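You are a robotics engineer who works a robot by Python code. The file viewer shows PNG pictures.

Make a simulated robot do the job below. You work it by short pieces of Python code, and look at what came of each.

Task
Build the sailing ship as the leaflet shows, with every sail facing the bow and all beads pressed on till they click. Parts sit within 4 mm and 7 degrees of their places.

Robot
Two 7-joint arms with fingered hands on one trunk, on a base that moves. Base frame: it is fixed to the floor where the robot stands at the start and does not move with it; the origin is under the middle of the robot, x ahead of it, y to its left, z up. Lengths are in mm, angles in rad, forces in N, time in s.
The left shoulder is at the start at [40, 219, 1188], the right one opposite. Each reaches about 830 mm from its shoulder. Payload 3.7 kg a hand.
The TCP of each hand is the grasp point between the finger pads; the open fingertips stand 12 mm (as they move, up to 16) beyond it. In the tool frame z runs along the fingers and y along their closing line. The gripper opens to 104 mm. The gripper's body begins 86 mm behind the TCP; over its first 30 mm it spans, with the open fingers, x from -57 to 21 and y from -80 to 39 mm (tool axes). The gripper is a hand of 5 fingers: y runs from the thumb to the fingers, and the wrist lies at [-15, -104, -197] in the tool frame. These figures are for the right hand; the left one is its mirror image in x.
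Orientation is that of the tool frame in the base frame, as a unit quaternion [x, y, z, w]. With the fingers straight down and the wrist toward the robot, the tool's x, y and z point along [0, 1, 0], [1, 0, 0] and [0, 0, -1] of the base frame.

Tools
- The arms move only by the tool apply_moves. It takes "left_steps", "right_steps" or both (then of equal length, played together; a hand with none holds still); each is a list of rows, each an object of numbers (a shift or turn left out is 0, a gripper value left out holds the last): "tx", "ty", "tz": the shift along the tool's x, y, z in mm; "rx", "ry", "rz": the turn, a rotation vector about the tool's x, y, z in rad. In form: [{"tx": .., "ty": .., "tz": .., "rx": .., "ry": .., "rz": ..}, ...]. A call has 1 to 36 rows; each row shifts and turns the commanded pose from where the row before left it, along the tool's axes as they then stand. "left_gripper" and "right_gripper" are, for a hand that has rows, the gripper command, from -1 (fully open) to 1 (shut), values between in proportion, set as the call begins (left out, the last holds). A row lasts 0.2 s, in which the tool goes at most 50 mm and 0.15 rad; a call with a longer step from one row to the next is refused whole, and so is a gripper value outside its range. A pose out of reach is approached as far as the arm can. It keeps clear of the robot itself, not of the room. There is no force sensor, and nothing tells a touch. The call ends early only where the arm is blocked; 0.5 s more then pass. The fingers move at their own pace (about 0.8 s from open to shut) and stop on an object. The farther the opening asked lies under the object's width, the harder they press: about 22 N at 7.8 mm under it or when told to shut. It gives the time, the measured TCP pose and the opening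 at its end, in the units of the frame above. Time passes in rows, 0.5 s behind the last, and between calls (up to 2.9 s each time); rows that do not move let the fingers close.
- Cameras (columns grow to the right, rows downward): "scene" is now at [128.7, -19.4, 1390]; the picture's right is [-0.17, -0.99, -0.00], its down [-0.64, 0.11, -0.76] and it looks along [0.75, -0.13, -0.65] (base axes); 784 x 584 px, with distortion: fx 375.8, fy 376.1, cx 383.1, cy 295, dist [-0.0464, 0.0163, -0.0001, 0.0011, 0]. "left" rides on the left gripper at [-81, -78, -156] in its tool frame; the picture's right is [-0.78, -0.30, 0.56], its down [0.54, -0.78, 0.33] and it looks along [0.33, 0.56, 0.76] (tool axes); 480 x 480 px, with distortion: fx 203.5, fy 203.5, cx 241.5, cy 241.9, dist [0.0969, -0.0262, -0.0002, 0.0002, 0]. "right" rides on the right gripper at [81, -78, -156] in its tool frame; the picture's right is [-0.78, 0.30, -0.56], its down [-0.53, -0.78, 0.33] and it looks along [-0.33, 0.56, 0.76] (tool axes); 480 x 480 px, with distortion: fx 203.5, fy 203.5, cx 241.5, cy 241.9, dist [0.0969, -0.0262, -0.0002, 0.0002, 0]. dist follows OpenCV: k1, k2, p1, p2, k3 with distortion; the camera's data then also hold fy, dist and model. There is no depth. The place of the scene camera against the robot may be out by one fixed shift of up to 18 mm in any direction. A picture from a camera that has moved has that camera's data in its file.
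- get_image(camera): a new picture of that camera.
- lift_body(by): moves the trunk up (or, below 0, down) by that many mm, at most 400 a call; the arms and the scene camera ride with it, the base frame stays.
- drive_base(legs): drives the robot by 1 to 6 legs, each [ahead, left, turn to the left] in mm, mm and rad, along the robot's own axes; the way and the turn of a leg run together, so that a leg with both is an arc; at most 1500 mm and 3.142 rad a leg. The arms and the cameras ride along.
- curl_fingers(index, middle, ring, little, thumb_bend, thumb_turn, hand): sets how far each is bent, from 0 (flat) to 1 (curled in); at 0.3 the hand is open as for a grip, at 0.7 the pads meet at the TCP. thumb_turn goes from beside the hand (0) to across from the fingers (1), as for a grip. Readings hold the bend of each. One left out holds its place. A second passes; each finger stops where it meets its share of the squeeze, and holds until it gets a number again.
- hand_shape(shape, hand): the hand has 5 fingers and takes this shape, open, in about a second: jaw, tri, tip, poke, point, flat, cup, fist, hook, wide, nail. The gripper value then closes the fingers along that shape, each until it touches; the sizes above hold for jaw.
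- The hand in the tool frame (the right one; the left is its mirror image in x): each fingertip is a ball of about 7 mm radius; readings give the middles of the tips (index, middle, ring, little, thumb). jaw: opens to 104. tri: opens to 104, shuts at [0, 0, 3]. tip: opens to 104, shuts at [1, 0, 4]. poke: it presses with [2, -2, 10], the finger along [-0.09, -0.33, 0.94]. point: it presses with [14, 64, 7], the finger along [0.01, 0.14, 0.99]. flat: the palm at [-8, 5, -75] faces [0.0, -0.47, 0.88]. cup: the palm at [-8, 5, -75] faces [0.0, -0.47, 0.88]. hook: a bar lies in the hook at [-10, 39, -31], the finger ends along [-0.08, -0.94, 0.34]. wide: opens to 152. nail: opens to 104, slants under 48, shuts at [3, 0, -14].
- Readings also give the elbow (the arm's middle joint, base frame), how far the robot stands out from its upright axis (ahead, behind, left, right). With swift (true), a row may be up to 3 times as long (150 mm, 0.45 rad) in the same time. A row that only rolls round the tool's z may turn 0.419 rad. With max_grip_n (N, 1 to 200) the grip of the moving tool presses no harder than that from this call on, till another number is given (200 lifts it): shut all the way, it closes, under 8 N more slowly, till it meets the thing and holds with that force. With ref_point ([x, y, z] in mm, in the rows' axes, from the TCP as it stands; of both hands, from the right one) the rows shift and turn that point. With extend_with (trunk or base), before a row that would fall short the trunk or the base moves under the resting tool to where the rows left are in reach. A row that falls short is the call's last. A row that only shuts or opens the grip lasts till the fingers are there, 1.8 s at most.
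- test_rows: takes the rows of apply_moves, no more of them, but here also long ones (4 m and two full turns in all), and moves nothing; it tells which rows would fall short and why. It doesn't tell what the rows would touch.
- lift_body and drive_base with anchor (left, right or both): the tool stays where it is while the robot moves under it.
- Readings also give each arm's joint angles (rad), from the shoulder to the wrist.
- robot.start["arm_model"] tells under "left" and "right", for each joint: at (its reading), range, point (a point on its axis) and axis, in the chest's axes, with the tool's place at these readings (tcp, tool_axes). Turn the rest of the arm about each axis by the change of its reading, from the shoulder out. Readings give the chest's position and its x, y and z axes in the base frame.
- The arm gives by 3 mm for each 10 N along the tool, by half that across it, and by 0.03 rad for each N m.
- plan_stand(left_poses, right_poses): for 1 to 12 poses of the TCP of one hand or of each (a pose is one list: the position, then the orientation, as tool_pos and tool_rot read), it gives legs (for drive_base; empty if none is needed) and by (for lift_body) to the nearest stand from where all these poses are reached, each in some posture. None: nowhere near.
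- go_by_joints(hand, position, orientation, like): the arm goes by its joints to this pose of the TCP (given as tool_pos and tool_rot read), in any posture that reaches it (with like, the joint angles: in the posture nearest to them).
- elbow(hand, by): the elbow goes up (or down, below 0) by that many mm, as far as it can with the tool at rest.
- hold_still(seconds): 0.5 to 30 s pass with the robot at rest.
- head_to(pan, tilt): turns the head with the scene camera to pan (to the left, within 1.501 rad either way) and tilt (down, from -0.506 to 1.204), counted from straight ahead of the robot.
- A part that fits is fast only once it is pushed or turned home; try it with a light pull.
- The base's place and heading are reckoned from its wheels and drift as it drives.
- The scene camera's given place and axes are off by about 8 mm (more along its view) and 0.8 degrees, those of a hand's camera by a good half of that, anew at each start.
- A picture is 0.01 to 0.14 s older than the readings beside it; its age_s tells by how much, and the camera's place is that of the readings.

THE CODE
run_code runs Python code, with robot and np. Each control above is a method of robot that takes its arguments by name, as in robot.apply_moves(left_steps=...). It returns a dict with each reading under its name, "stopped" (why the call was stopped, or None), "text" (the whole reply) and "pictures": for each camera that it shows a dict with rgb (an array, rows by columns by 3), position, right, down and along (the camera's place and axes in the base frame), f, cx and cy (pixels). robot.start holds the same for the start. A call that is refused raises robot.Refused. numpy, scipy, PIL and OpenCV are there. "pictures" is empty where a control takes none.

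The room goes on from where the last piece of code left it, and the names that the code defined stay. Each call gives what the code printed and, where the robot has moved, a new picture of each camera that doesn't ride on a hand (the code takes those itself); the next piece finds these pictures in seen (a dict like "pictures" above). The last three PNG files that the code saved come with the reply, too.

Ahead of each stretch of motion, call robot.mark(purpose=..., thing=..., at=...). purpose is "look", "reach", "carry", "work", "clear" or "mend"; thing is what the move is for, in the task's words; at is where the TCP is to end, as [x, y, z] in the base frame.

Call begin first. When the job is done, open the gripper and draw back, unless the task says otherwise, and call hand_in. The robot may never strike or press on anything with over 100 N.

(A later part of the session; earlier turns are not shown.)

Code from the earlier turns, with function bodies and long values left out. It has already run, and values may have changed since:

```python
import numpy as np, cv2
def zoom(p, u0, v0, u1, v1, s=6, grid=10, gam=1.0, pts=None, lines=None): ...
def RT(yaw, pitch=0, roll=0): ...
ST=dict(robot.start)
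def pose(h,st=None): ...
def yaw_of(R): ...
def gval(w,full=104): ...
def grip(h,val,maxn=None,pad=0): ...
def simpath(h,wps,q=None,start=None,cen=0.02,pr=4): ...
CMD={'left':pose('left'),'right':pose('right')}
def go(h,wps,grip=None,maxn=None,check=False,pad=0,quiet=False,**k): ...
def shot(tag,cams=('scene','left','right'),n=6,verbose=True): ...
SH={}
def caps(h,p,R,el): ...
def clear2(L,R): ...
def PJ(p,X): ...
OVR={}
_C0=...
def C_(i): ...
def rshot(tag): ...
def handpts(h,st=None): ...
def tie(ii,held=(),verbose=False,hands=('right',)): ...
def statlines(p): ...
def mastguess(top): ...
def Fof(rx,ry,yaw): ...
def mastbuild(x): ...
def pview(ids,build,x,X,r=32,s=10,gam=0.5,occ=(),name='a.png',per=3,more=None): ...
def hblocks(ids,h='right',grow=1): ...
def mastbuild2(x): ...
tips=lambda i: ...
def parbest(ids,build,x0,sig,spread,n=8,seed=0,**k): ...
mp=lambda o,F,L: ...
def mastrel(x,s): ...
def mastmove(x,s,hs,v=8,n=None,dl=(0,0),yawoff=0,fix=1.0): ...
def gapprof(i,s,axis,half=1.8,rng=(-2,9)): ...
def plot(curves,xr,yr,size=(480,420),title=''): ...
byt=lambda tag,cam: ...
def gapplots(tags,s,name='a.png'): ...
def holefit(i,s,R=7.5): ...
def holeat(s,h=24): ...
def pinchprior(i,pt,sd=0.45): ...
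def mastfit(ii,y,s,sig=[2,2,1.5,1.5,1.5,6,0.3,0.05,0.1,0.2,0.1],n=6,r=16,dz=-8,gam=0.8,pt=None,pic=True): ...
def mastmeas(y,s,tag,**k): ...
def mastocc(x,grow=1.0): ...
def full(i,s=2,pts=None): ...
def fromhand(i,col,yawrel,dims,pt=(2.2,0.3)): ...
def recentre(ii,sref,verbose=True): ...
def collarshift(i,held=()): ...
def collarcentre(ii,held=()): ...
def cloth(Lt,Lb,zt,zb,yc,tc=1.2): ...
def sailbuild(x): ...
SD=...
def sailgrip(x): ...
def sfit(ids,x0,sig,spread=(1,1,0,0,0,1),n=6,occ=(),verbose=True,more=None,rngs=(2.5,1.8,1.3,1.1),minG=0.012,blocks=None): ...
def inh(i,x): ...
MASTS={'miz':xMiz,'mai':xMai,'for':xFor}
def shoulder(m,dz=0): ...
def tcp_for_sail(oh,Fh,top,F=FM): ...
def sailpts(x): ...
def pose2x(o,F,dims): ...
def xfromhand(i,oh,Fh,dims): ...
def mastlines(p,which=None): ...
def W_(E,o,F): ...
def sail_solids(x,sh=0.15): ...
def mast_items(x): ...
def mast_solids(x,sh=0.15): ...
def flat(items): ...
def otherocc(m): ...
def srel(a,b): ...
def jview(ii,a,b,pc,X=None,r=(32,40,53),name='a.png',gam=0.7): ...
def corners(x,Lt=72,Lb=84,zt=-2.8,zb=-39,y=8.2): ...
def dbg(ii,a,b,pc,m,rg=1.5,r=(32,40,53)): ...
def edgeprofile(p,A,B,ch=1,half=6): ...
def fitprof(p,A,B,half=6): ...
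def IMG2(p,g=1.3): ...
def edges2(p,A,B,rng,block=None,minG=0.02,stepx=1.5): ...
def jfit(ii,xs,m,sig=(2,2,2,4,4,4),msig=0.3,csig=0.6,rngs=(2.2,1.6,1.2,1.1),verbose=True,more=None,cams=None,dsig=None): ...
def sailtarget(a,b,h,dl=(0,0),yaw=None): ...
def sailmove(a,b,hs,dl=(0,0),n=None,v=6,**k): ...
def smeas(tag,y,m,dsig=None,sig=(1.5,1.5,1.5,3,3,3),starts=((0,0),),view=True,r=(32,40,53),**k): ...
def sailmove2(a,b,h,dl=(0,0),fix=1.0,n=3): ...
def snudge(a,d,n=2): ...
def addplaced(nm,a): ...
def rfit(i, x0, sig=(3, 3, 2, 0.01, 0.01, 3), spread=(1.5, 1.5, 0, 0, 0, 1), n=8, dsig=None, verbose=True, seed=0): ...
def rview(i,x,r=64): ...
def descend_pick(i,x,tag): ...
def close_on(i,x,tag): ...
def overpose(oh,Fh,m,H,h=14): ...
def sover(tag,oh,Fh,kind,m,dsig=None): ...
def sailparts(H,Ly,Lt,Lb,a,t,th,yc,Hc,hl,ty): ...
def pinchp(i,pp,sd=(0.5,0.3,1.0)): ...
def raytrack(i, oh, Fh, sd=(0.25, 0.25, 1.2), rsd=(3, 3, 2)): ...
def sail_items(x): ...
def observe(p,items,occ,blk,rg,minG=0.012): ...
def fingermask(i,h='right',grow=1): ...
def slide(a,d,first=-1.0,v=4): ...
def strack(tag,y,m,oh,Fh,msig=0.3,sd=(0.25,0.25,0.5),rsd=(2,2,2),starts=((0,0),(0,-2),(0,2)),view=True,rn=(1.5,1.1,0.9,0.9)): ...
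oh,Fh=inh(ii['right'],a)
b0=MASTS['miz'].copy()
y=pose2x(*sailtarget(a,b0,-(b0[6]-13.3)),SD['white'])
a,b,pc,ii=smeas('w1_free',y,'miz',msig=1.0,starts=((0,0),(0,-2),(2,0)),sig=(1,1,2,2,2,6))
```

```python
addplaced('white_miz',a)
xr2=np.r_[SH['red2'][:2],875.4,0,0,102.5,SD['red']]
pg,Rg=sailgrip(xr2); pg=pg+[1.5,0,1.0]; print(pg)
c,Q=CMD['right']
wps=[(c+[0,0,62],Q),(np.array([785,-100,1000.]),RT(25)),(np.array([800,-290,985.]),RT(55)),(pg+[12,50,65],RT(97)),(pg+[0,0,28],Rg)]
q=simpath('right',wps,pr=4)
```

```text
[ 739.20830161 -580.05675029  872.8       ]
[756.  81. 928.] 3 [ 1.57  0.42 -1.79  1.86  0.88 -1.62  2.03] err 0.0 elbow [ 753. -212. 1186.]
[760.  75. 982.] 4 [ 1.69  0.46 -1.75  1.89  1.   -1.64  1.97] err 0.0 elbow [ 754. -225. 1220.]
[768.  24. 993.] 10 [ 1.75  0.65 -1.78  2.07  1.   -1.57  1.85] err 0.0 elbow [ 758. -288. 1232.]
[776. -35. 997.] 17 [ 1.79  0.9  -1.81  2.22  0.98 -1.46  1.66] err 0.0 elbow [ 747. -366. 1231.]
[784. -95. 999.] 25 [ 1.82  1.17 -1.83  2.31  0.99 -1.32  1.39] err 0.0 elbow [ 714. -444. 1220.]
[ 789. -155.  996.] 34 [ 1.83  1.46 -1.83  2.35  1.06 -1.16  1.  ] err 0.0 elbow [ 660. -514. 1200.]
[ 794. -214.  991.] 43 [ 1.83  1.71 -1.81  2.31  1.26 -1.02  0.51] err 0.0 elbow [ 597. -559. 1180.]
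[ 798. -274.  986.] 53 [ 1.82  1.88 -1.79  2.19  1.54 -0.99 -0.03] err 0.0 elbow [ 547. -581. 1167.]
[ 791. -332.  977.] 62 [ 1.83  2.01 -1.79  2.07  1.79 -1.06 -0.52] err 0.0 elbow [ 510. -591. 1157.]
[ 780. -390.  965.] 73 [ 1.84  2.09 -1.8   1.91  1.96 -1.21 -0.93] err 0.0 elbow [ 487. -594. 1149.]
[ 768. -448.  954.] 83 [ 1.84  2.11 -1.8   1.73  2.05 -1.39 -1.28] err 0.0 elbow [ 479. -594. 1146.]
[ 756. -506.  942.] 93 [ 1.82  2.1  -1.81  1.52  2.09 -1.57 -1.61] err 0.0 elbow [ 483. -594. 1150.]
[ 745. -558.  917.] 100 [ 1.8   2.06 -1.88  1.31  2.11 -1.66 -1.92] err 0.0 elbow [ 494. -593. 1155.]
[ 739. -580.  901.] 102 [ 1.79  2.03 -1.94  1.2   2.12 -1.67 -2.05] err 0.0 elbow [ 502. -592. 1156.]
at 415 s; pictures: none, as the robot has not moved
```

```python
robot.mark(purpose='reach',thing='red sail',at=pg.tolist())
go('right',wps,check=True,pad=1)
i=rshot('r2_hover')
x=rfit(i,xr2,sig=(5,5,2.5,.01,.01,3),spread=(2.5,2.5,0,0,0,1),n=12); inh(i,x); rview(i,x)
```

```text
right t 420.6 at [ 737.2 -581.3  900.4] yaw 102.6 meas-cmd [-2.  -1.2 -0.4] deg [0.11 0.01 0.13] w 27.7 q [ 1.86  2.07 -1.93  1.23  2.06 -1.72 -2.02]
[107, 107, 107, 107, 107, 52, 40, 40, 40, 39, 38, 25] [732.79, -582.57, 874.7, 0.0, -0.0, 102.71] 
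in hand: top [ 3.09  0.03 24.18] pinch pt [1.080e+00 3.000e-02 3.117e+01] rot (tool axes) [ 0.05 -0.09 -0.15]
at 421 s; pictures: scene, a.png
```

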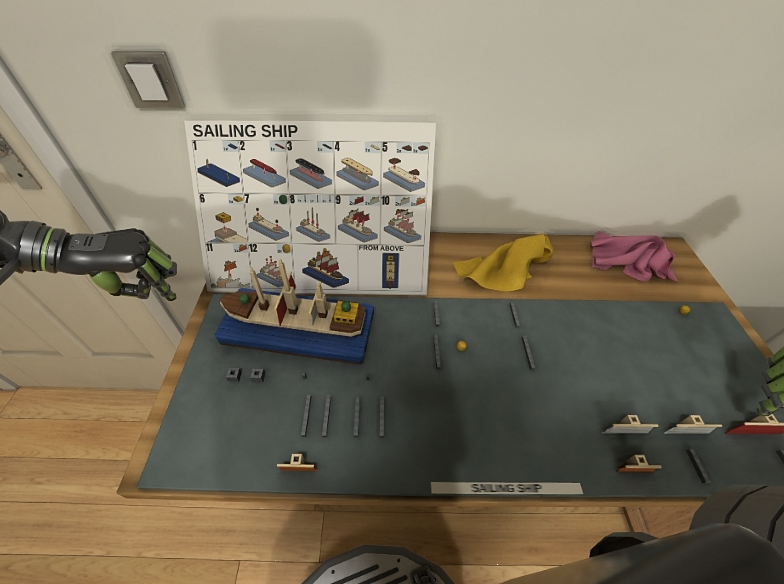

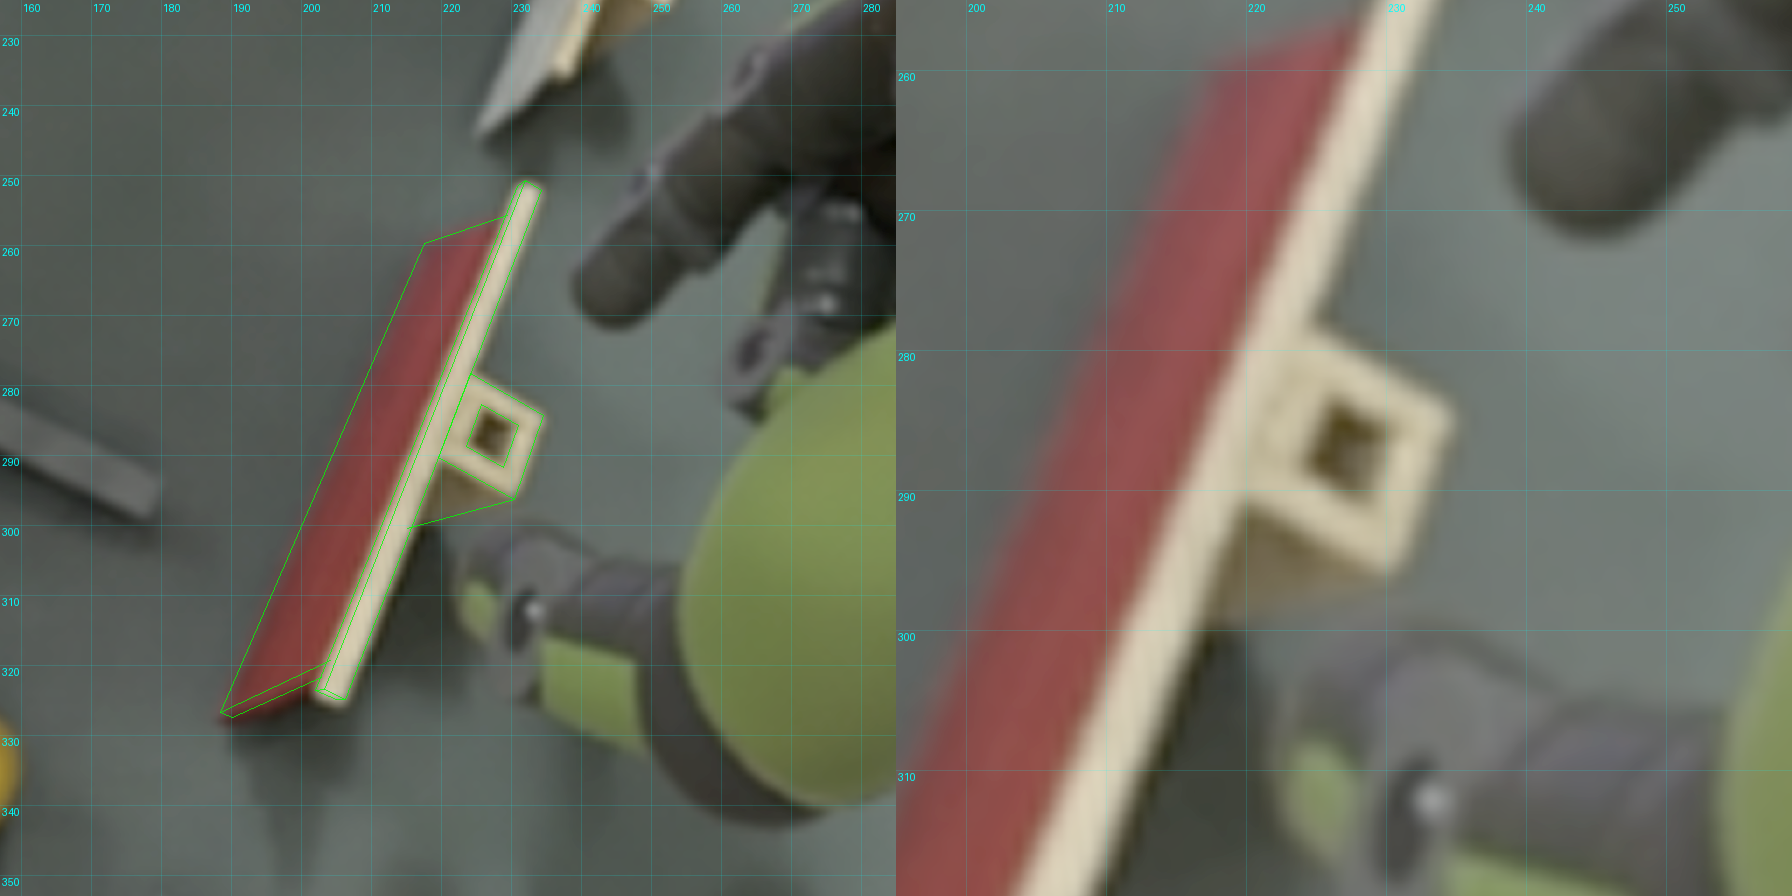

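```python
i,x,e=descend_pick(i,x,'r2_down'); print('err',e)
if abs(e[0])<1.3 and abs(e[1])<2 and abs(e[2])<2.5: i,x,oh,Fh=close_on(i,x,'r2_grip')
else: rview(i,x)
```

```text
in hand: top [ 3.09  0.03 24.18] pinch pt [1.080e+00 3.000e-02 3.117e+01] rot (tool axes) [ 0.05 -0.09 -0.15]
right t 421.4 at [ 737.1 -578.9  871.5] yaw 102.6 meas-cmd [-2.8 -0.  -1.5] deg [0.1  0.13 0.13] w 27.7 q [ 1.9   2.05 -2.04  1.2   2.07 -1.65 -2.06]
[117, 117, 117, 117, 117, 50] [733.39, -580.59, 875.04, 0.05, -0.14, 102.61] 
in hand: top [ 4.54 -1.81 -4.22] pinch pt [ 2.51 -1.81  2.77] rot (tool axes) [ 0.11 -0.28 -0.11]
err [ 0.51069414 -0.81423169 -0.62609712]
right [ 736.9 -578.7  871.9] yaw 102.6 z-axis [-0.002  0.002 -1.   ] w 8.2 q [ 1.9   2.06 -2.04  1.2   2.07 -1.65 -2.06] elbow [496.7, -593.5, 1137.2]
t 423.1 stopped None chest [293.5, -123.1, 1185.8]
[[2.3, 9.7, 3.6], [-8.2, -2.2, -54.4], [-25.0, -7.8, -62.4], [-35.6, -8.4, -65.9], [-0.4, -14.6, 2.6]]
[114, 114, 114, 114, 53, 45] [732.68, -580.22, 875.69, -0.75, -0.3, 105.57] 
in hand: top [ 5.   -1.48 -4.49] pinch pt [ 2.98 -1.49  2.5 ] rot (tool axes) [ 0.93 -0.18 -3.06]
at 423 s; pictures: scene, a.png
```

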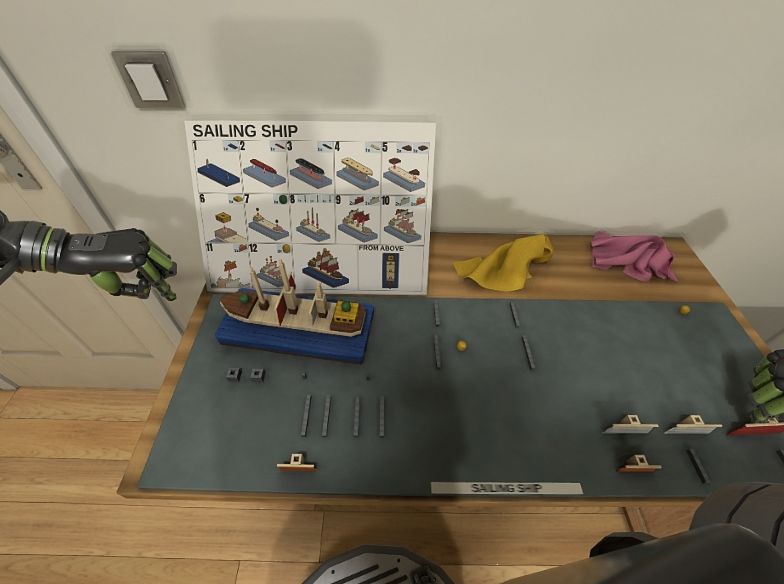

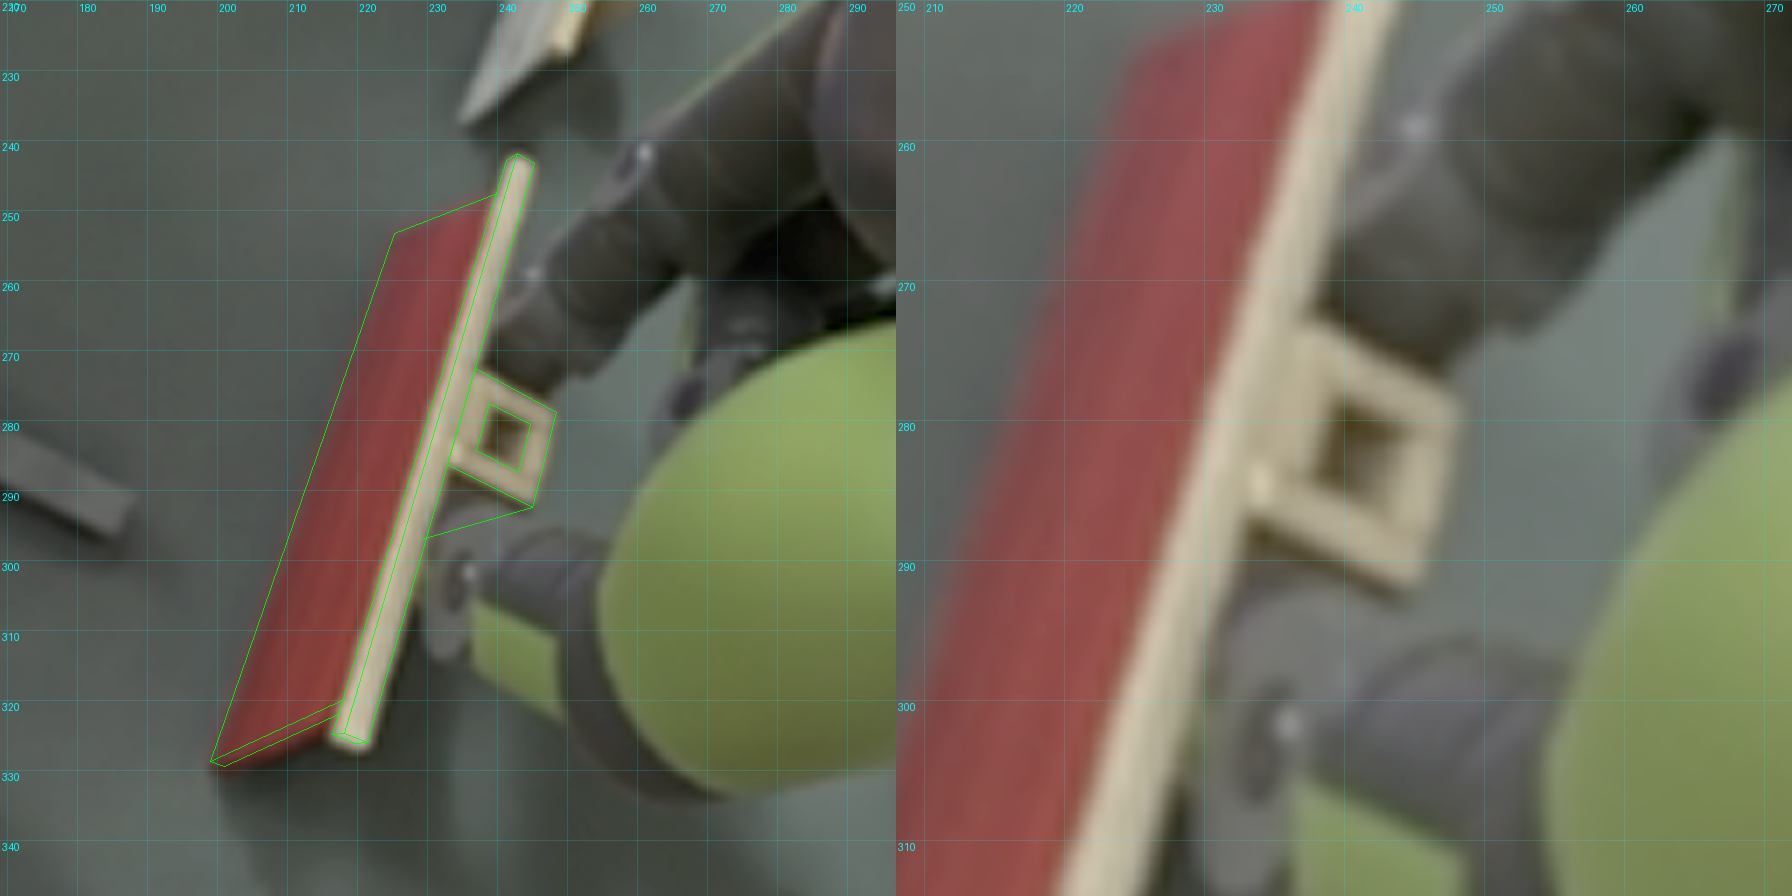

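```python
OFFC=np.array([-1.8,-2.8,-2.0])
pt,Rt=overpose(oh,Fh,'for',38,h=15); print(pt,yaw_of(Rt))
c,Q=CMD['right']
wps=[(c+[0,0,48],Q),(np.array([770,-450,985.]),RT(82)),(np.array([797,-270,1030.]),RT(50)),(np.array([775,20,1058.]),RT(12)),(pt+[1,-12,38],Rt),(pt,Rt)]
q=simpath('right',wps,pr=6)
Lc=caps('left',*pose('left'),np.array(ST['left_elbow']))
for dz in (0,-30,-60): print(clear2(Lc,caps('right',pt+[0,0,dz],Rt,np.array([725,-130,1230.]))))
```

```text
[ 750.93104421  179.58179126 1019.76291387] 1.7340196416688856
[ 737. -579.  872.] 103 [ 1.89  2.04 -2.05  1.2   2.08 -1.65 -2.06] err 0.0 elbow [ 502. -594. 1137.]
[ 748. -543.  939.] 97 [ 1.76  2.08 -1.78  1.41  2.12 -1.64 -1.77] err 0.0 elbow [ 486. -599. 1156.]
[ 767. -463.  978.] 84 [ 1.71  2.1  -1.66  1.7   2.13 -1.44 -1.32] err 0.0 elbow [ 479. -601. 1165.]
[ 781. -378. 1003.] 69 [ 1.65  2.06 -1.57  1.97  2.01 -1.18 -0.79] err 0.0 elbow [ 491. -600. 1175.]
[ 794. -291. 1025.] 54 [ 1.58  1.91 -1.45  2.18  1.71 -1.04 -0.1 ] err 0.0 elbow [ 537. -589. 1188.]
[ 792. -202. 1037.] 41 [ 1.56  1.63 -1.37  2.31  1.35 -1.16  0.59] err 0.0 elbow [ 616. -552. 1190.]
[ 785. -113. 1045.] 29 [ 1.59  1.24 -1.37  2.3   1.14 -1.45  1.13] err 0.0 elbow [ 704. -467. 1193.]
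[ 778.  -24. 1054.] 18 [ 1.65  0.85 -1.44  2.14  1.08 -1.68  1.49] err 0.0 elbow [ 753. -351. 1208.]
[ 768.   66. 1058.] 9 [ 1.73  0.5  -1.54  1.87  1.09 -1.75  1.71] err 0.0 elbow [ 755. -244. 1234.]
[ 754.  153. 1055.] 3 [ 1.78  0.19 -1.64  1.52  1.14 -1.73  1.81] err 0.0 elbow [ 724. -151. 1251.]
[ 751.  180. 1020.] 2 [ 1.74  0.1  -1.71  1.41  1.13 -1.66  1.85] err 0.0 elbow [ 712. -124. 1239.]
(71, 3, 3)
(59, 3, 3)
(51, 3, 3)
at 423 s; pictures: none, as the robot has not moved
```

```python
robot.mark(purpose='carry',thing='red sail',at=[750,179,965])
go('right',wps,check=True,pad=1); print(ST['right_fingertips'])
def sover(tag,oh,Fh,kind,m,dsig=None):
    ii=shot(tag,verbose=False,n=8); p_,R_=pose('right'); tie(ii,[sailpts(pose2x(p_+[2.5,-2,-1.5]+R_@oh,R_@Fh,SD[kind]))])
    y=xfromhand(ii['right'],oh,Fh,SD[kind]); rs=[]
    for st in ((0,0),(0,-2),(0,2),(0,-4),(0,4),(2,0),(-2,0)):
        z=y.copy(); z[3]+=st[0]; z[4]+=st[1]; rs.append(jfit(ii,z,m,dsig=dsig,verbose=False,more=raytrack(ii['right'],oh,Fh,(0.5,0.5,1.2),(4,4,3)),rngs=(2.0,1.4,1.0,0.9))); print(round(rs[-1][3]),end=' '); srel(*rs[-1][:2])
    a,b,pc,sc=max(rs,key=lambda q:q[3]); print('best'); srel(a,b); inh(ii['right'],a); print('mast d',np.round((b-MASTS[m])[3:7],2),np.round(a[6:],2) if dsig else ''); jview(ii,a,b,pc); return a,b,pc,ii
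a,b,pc,ii=sover('r2_over',oh,Fh,'red','for')
```

```text
right t 428.9 at [ 746.1  178.7 1019.1] yaw 1.9 meas-cmd [-4.8 -0.9 -0.7] deg [ 0.19 -0.13  0.21] w 5.3 q [ 1.68  0.11 -1.62  1.46  1.04 -1.73  1.84]
[[1.7, 9.6, 5.2], [-8.0, -2.8, -56.7], [-25.3, -5.1, -63.7], [-37.0, -5.6, -69.5], [-0.4, -14.6, 2.6]]
346 sleeve bottom - mast axis: s -0.29 w 1.28  above shoulder 14.03 | lean s 0.36 w -0.64 deg | yaw -0.1 (mast 2.2)
347 sleeve bottom - mast axis: s -0.29 w 1.28  above shoulder 14.05 | lean s 0.36 w -0.62 deg | yaw -0.0 (mast 2.2)
346 sleeve bottom - mast axis: s -0.29 w 1.29  above shoulder 14.03 | lean s 0.36 w -0.65 deg | yaw -0.1 (mast 2.2)
346 sleeve bottom - mast axis: s -0.29 w 1.28  above shoulder 14.05 | lean s 0.37 w -0.61 deg | yaw -0.0 (mast 2.2)
346 sleeve bottom - mast axis: s -0.29 w 1.29  above shoulder 14.03 | lean s 0.36 w -0.66 deg | yaw -0.1 (mast 2.2)
347 sleeve bottom - mast axis: s -0.29 w 1.29  above shoulder 14.04 | lean s 0.35 w -0.63 deg | yaw -0.0 (mast 2.2)
347 sleeve bottom - mast axis: s -0.30 w 1.29  above shoulder 14.04 | lean s 0.37 w -0.64 deg | yaw -0.1 (mast 2.2)
best
sleeve bottom - mast axis: s -0.29 w 1.28  above shoulder 14.05 | lean s 0.36 w -0.62 deg | yaw -0.0 (mast 2.2)
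in hand: top [ 5.66 -1.72 -4.17] pinch pt [ 3.57 -1.85  2.8 ] rot (tool axes) [ 1.81 -0.72 -2.8 ]
mast d [-0.07  0.3   0.    0.07]
at 429 s; pictures: scene, a.png
```

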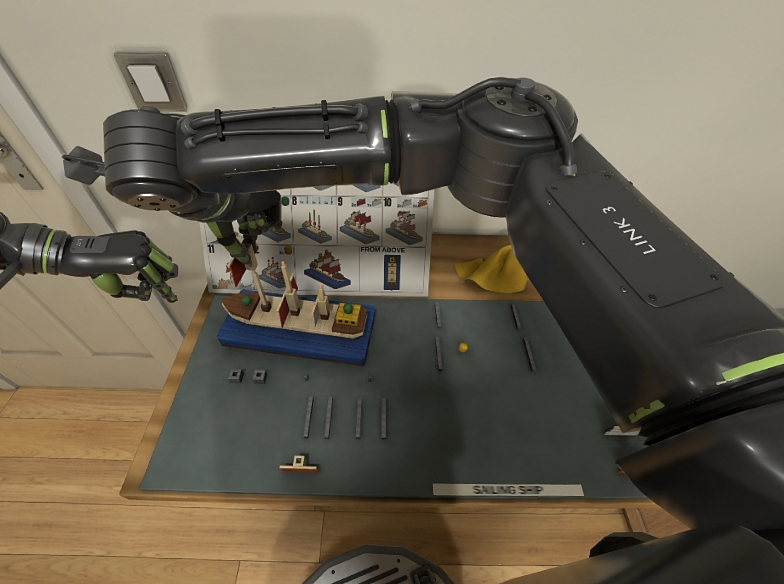

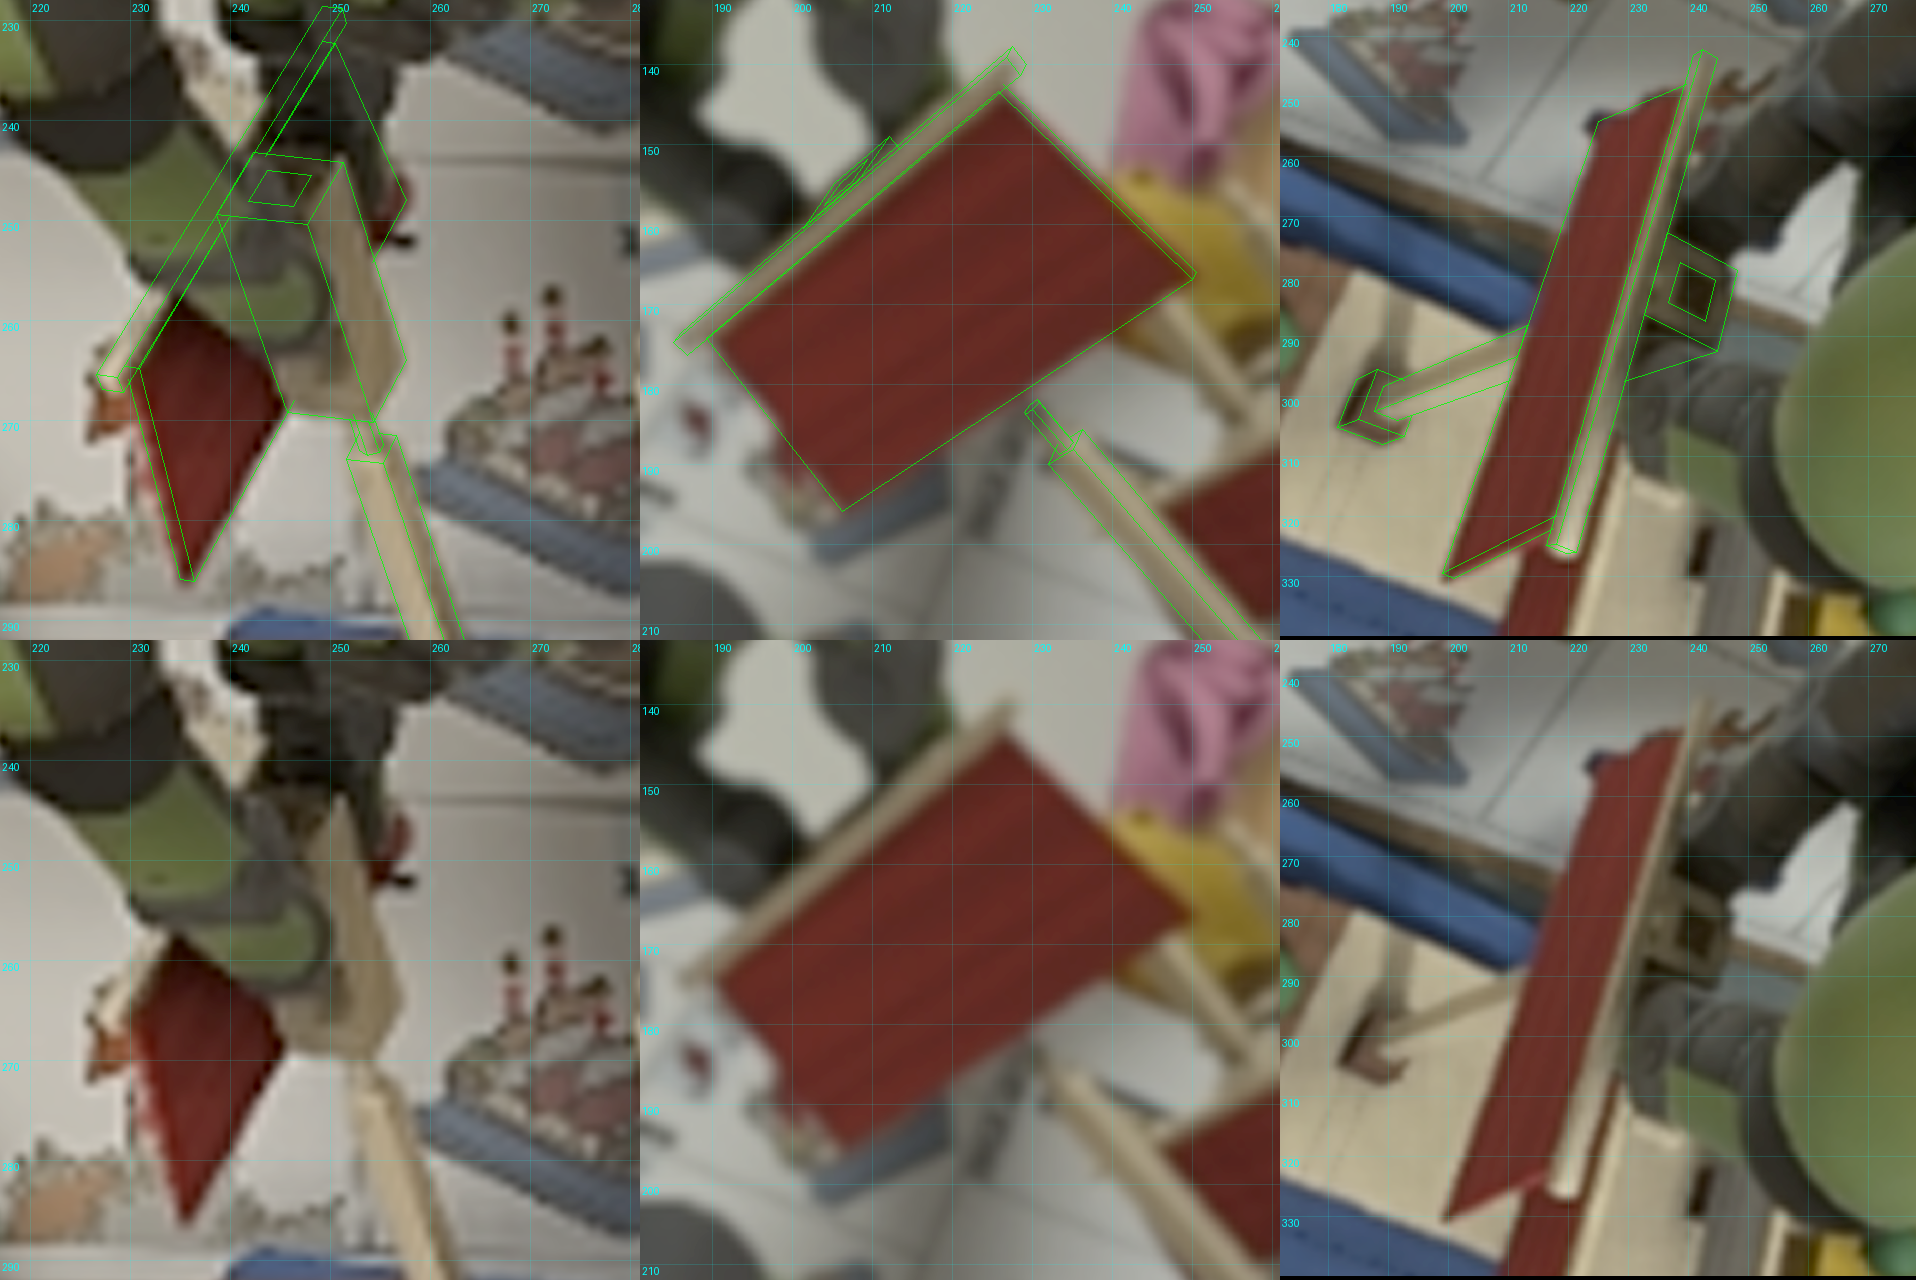

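```python
MASTS['for']=b.copy(); oh,Fh=inh(ii['right'],a)
y=slide(a,[0.7,-1.3,-12.0])
a,b,pc,ii=strack('r2_pin',y,'for',oh,Fh,view=False)
```

```text
in hand: top [ 5.66 -1.72 -4.17] pinch pt [ 3.57 -1.85  2.8 ] rot (tool axes) [ 1.81 -0.72 -2.8 ]
right t 430.3 at [ 747.9  180.5 1007.2] yaw 1.9 meas-cmd [-4.3  0.1 -0.6] deg [ 0.19 -0.13  0.21] w 5.3 q [ 1.66  0.12 -1.64  1.46  1.02 -1.72  1.85]
[1.7, 9.6, 5.2] [-0.4, -14.6, 2.6]
n [137, 249, 274] med [0.15, 0.2, 0.18] score 350 mast d [-0.06  0.11 -0.  ] cam d [ 0.43 -0.41  0.35 -1.72 -0.64 -0.2 ] sd [0.18 0.17 0.23 0.21 0.21 0.15]
350 sleeve bottom - mast axis: s -0.95 w 0.55  above shoulder 1.63 | lean s 0.35 w -0.73 deg | yaw -0.1 (mast 2.2)
350 sleeve bottom - mast axis: s -0.94 w 0.56  above shoulder 1.63 | lean s 0.36 w -0.73 deg | yaw -0.1 (mast 2.2)
350 sleeve bottom - mast axis: s -0.95 w 0.56  above shoulder 1.63 | lean s 0.35 w -0.74 deg | yaw -0.1 (mast 2.2)
in hand: top [ 5.64 -1.76 -3.97] pinch pt [ 3.54 -1.9   3.  ] rot (tool axes) [ 1.9  -0.73 -2.74]
at 430 s; pictures: scene
```

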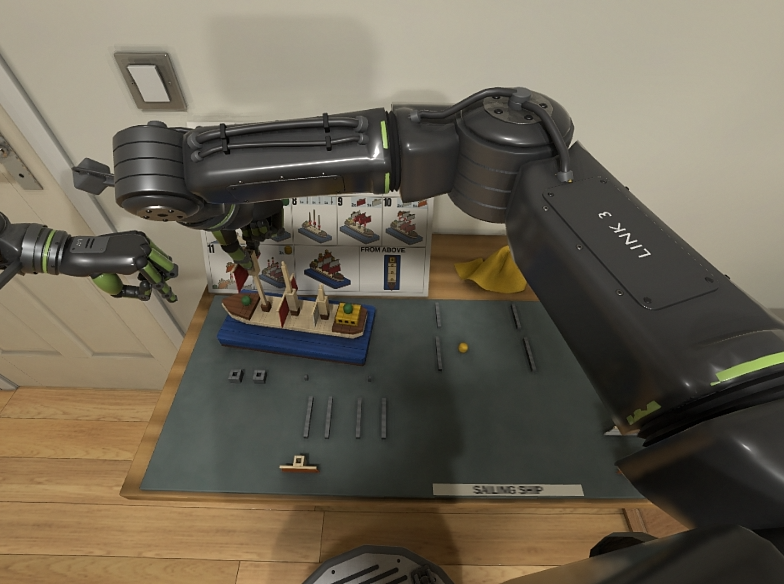

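```python
MASTS['for']=b.copy()
y=snudge(a,[1.1,-0.55,-0.2])
a,b,pc,ii=strack('r2_pin2',y,'for',oh,Fh)
```

```text
right t 431.0 at [ 747.9  180.7 1006.5] yaw 1.9 meas-cmd [-4.7 -0.8 -1.1] deg [ 0.19 -0.13  0.21] w 7.1 q [ 1.65  0.11 -1.64  1.45  1.02 -1.72  1.85]
[1.6, 9.3, 4.7] [0.9, -14.8, 3.2]
n [144, 240, 253] med [0.14, 0.24, 0.2] score 336 mast d [-0.01 -0.04 -0.  ] cam d [ 0.56 -0.24  0.92 -1.95 -0.58 -0.25] sd [0.18 0.18 0.23 0.22 0.21 0.15]
336 sleeve bottom - mast axis: s 1.04 w 0.90  above shoulder 1.86 | lean s -0.07 w -2.34 deg | yaw -2.2 (mast 2.2)
336 sleeve bottom - mast axis: s 1.07 w 0.89  above shoulder 1.87 | lean s -0.06 w -2.32 deg | yaw -2.2 (mast 2.2)
336 sleeve bottom - mast axis: s 1.04 w 0.90  above shoulder 1.86 | lean s -0.07 w -2.35 deg | yaw -2.2 (mast 2.2)
in hand: top [ 5.9  -1.52 -4.28] pinch pt [ 3.84 -1.94  2.69] rot (tool axes) [ 3.61 -0.44 -0.61]
at 431 s; pictures: scene, a.png
```

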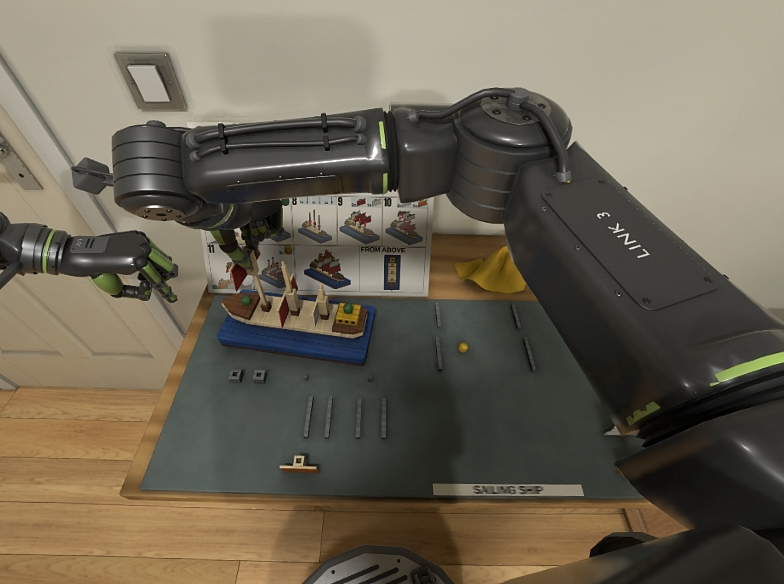

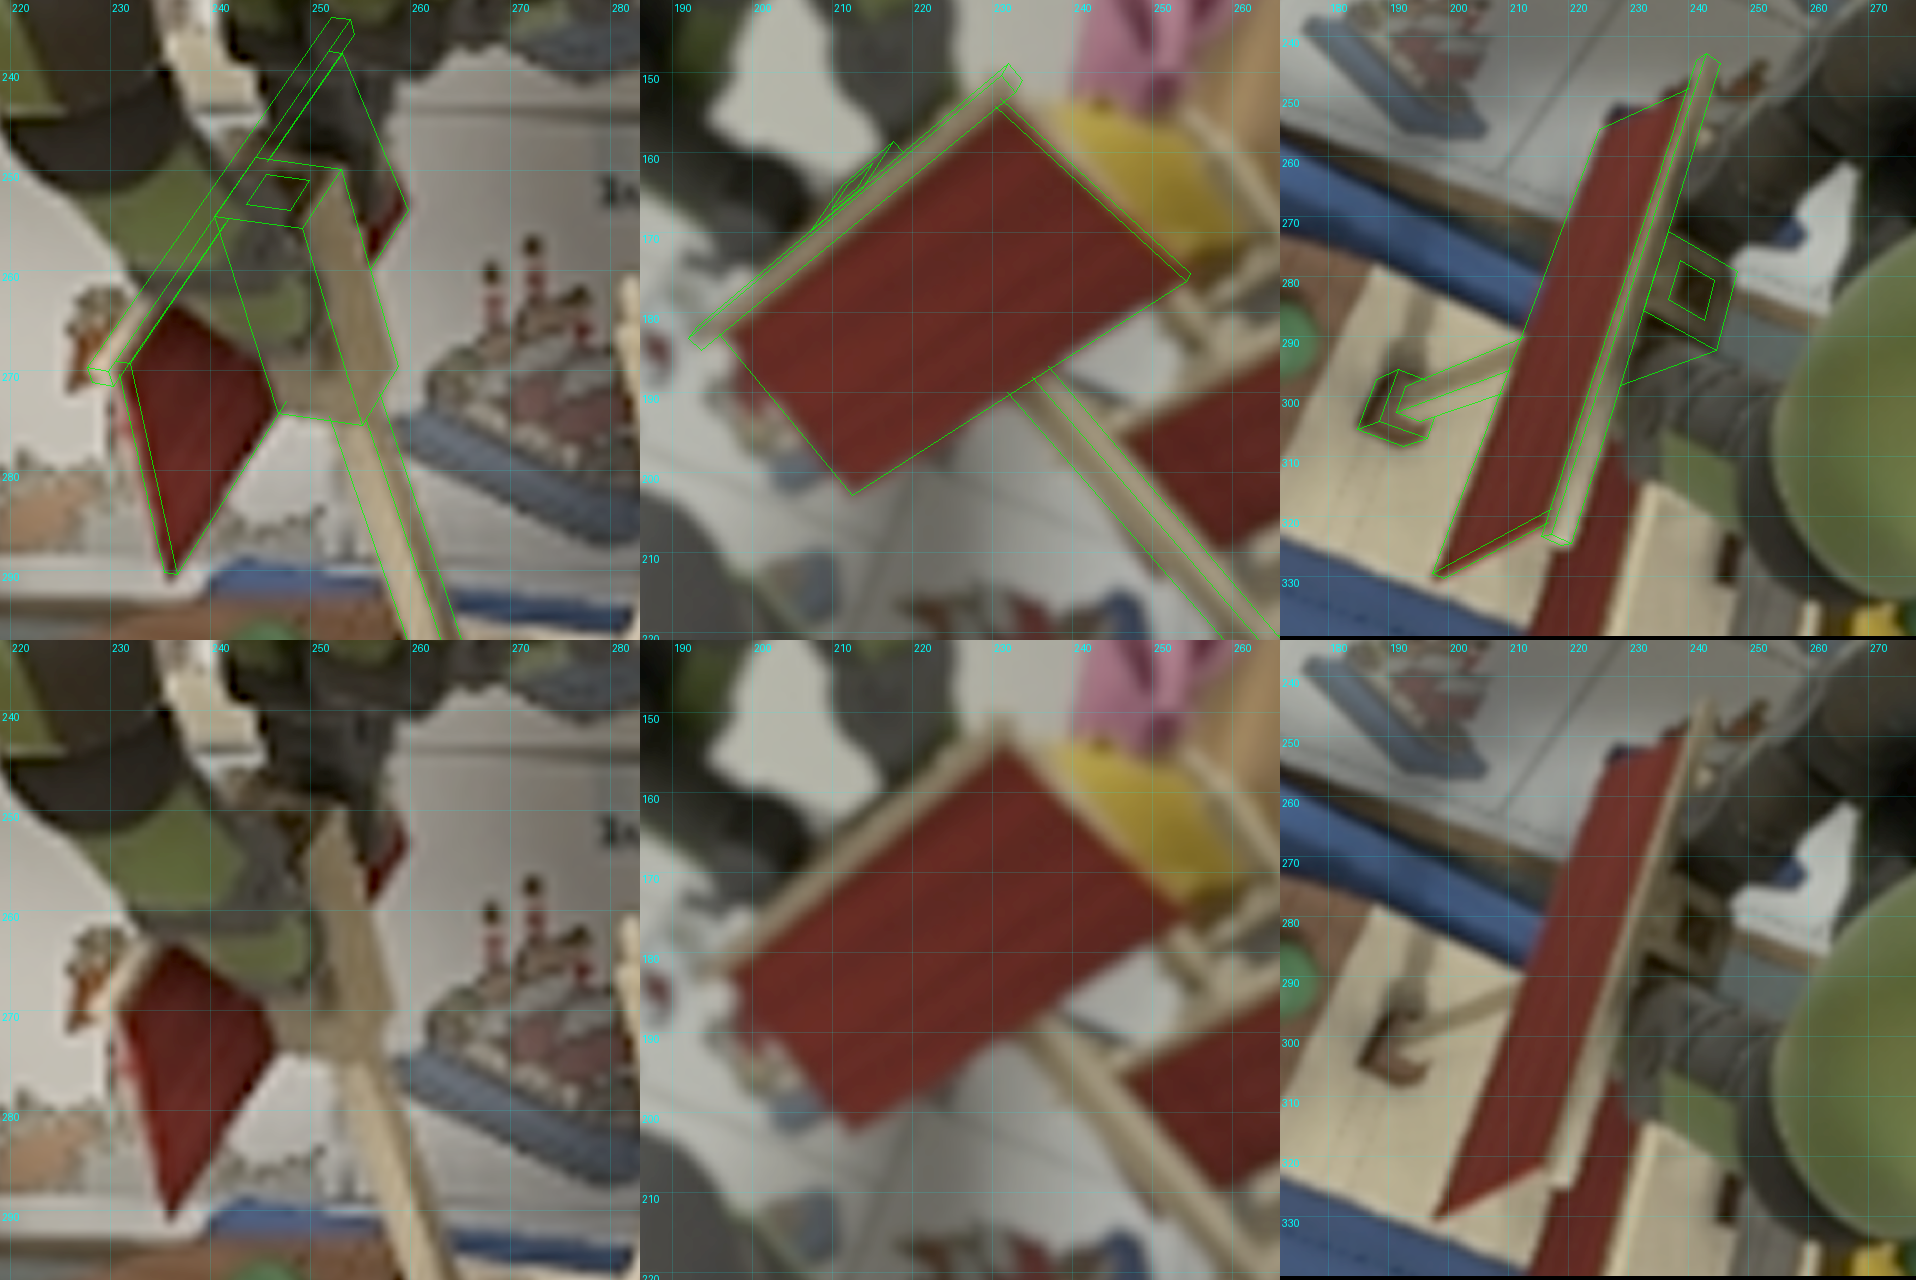

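```python
oh,Fh=inh(ii['right'],a)
for cs,ms in ((0.6,0.3),(1.5,0.3),(1.5,1.0),(0.3,1.0)):
    r=jfit(ii,a,'for',csig=cs,msig=ms,rngs=(1.4,1.0,0.9)); srel(*r[:2]); inh(ii['right'],r[0])
p=C_(ii['left']); d0=_C0(ii['left']); print(p['position']-d0['position'])
for t in ('r1_over','r1_in','w1_over','r2_over','r2_pin','r2_pin2'):
    q=C_(byt(t,'left')); print(t,np.round(q['position'],1),np.round(PJ(q,np.array([shoulder('for'),holeat(140),shoulder('mai')])),2).tolist())
zoom(p,170,130,330,290,s=9,gam=0.7,lines=statlines(p)+mastlines(p)).save('a.png')
```

```text
in hand: top [ 5.9  -1.52 -4.28] pinch pt [ 3.84 -1.94  2.69] rot (tool axes) [ 3.61 -0.44 -0.61]
n [142, 238, 243] med [0.14, 0.24, 0.18] score 335 mast d [-0.11  0.05 -0.  ] cam d [ 0.49 -0.36  0.75 -1.85 -0.66 -0.41] sd [0.23 0.23 0.26 0.22 0.22 0.16]
sleeve bottom - mast axis: s 1.03 w 0.88  above shoulder 1.94 | lean s -0.06 w -2.38 deg | yaw -2.2 (mast 2.2)
in hand: top [ 6.09 -1.26 -4.33] pinch pt [ 4.02 -1.69  2.63] rot (tool axes) [ 3.76 -0.55 -0.59]
n [141, 238, 246] med [0.14, 0.25, 0.18] score 340 mast d [ 0.01 -0.03 -0.  ] cam d [ 0.46 -0.57  0.66 -2.3  -0.43 -0.34] sd [0.24 0.24 0.3  0.22 0.22 0.15]
sleeve bottom - mast axis: s 1.09 w 0.85  above shoulder 2.32 | lean s 0.08 w -2.44 deg | yaw -2.2 (mast 2.2)
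in hand: top [ 6.   -1.36 -4.72] pinch pt [ 3.93 -1.8   2.25] rot (tool axes) [ 3.73 -0.58 -0.6 ]
n [143, 239, 247] med [0.14, 0.24, 0.18] score 340 mast d [-0.03 -0.09 -0.  ] cam d [ 0.41 -0.55  0.68 -2.31 -0.47 -0.32] sd [0.27 0.28 0.3  0.22 0.22 0.15]
sleeve bottom - mast axis: s 1.05 w 0.80  above shoulder 2.32 | lean s 0.03 w -2.51 deg | yaw -2.2 (mast 2.2)
in hand: top [ 6.04 -1.4  -4.72] pinch pt [ 3.96 -1.84  2.24] rot (tool axes) [ 3.74 -0.58 -0.59]
n [142, 200, 236] med [0.15, 0.23, 0.18] score 307 mast d [-0.54  0.41  0.  ] cam d [ 0.45 -0.12  0.31 -1.01 -0.78 -0.49] sd [0.22 0.21 0.21 0.23 0.23 0.17]
sleeve bottom - mast axis: s 0.48 w 1.56  above shoulder 1.58 | lean s -0.49 w -2.11 deg | yaw -2.2 (mast 2.2)
in hand: top [ 6.13 -1.26 -3.98] pinch pt [ 4.06 -1.71  2.99] rot (tool axes) [ 3.89 -0.53 -0.57]
[ 0.39919978 -0.88468981 -1.62155359]
r1_over [ 569.7  385.3 1051.3] [[234.23, 188.14], [270.08, 229.41], [233.22, 154.02]]
r1_in [ 569.7  385.3 1051.2] [[234.17, 188.15], [270.04, 229.43], [233.15, 154.03]]
w1_over [ 569.7  385.4 1050.9] [[234.16, 188.16], [270.05, 229.45], [233.14, 154.06]]
r2_over [ 569.4  388.2 1050.1] [[234.63, 186.49], [270.25, 227.91], [233.69, 152.62]]
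r2_pin [ 569.2  387.4 1049.5] [[234.36, 186.67], [270.15, 228.14], [233.44, 152.75]]
r2_pin2 [ 569.3  388.4 1049.9] [[234.62, 186.45], [270.25, 227.89], [233.7, 152.61]]
at 431 s; pictures: a.png
```

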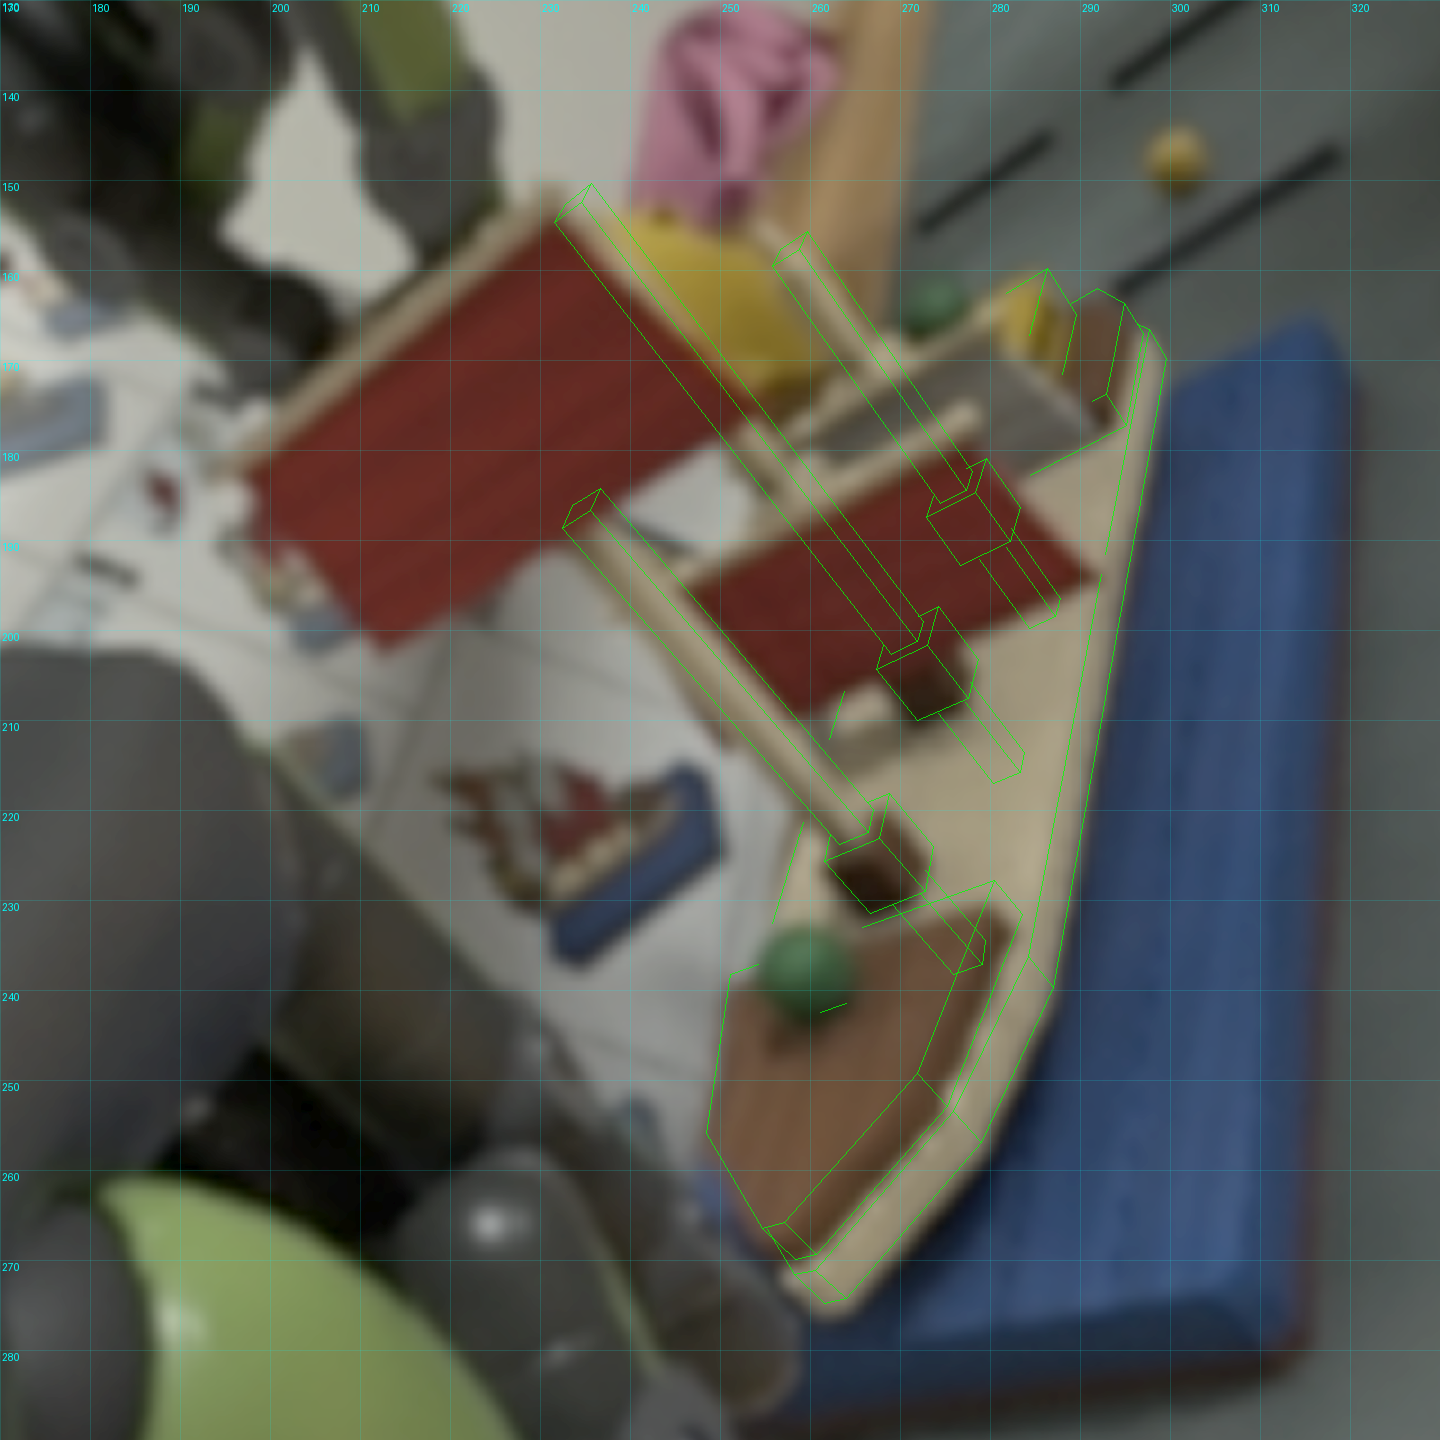

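```python
LEFTP=C_(byt('r1_in','left'))
if '_tie0' not in globals(): _tie0=tie
def tie(ii,held=(),verbose=False,hands=('right',)):
    _tie0({c:i for c,i in ii.items() if c!='left' or LEFTP is None},held,verbose,hands)
    if 'left' in ii and LEFTP is not None:
        q=dict(_C0(ii['left']))
        for k in ('position','right','down','along'): q[k]=LEFTP[k]
        OVR[ii['left']]=q
tie(ii,[sailpts(a)]); a,b,pc,sc=jfit(ii,a,'for',rngs=(1.4,1.0,0.9)); srel(a,b); oh,Fh=inh(ii['right'],a); MASTS['for']=b.copy()
y=snudge(a,[-0.9,-0.85,-0.8])
a,b,pc,ii=strack('r2_pin3',y,'for',oh,Fh,view=False)
```

```text
n [140, 243, 248] med [0.14, 0.24, 0.17] score 339 mast d [ 0.06 -0.09 -0.  ] cam d [ 0.55 -0.32  0.21 -0.13 -0.43 -0.26] sd [0.23 0.22 0.27 0.22 0.22 0.15]
sleeve bottom - mast axis: s 1.03 w 0.85  above shoulder 2.15 | lean s 0.15 w -2.59 deg | yaw -2.3 (mast 2.2)
in hand: top [ 5.88 -1.39 -4.53] pinch pt [ 3.81 -1.84  2.43] rot (tool axes) [ 3.82 -0.61 -0.51]
right t 432.0 at [ 749.7  179.7 1005.7] yaw 1.9 meas-cmd [-3.8 -1.  -1.1] deg [ 0.19 -0.13  0.21] w 7.1 q [ 1.65  0.12 -1.64  1.46  1.02 -1.72  1.85]
[1.6, 9.3, 4.7] [0.9, -14.8, 3.2]
n [138, 239, 247] med [0.15, 0.25, 0.18] score 330 mast d [ 0.03  0.03 -0.02] cam d [ 0.43 -0.43  0.08 -0.25 -0.47 -0.08] sd [0.18 0.18 0.24 0.21 0.22 0.15]
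330 sleeve bottom - mast axis: s -0.35 w -0.29  above shoulder 1.91 | lean s 0.10 w -2.69 deg | yaw -2.2 (mast 2.2)
331 sleeve bottom - mast axis: s -0.35 w -0.29  above shoulder 1.90 | lean s 0.10 w -2.68 deg | yaw -2.2 (mast 2.2)
330 sleeve bottom - mast axis: s -0.35 w -0.29  above shoulder 1.91 | lean s 0.10 w -2.70 deg | yaw -2.2 (mast 2.2)
in hand: top [ 5.8  -1.49 -4.45] pinch pt [ 3.73 -1.94  2.52] rot (tool axes) [ 3.82 -0.5  -0.44]
at 432 s; pictures: scene
```

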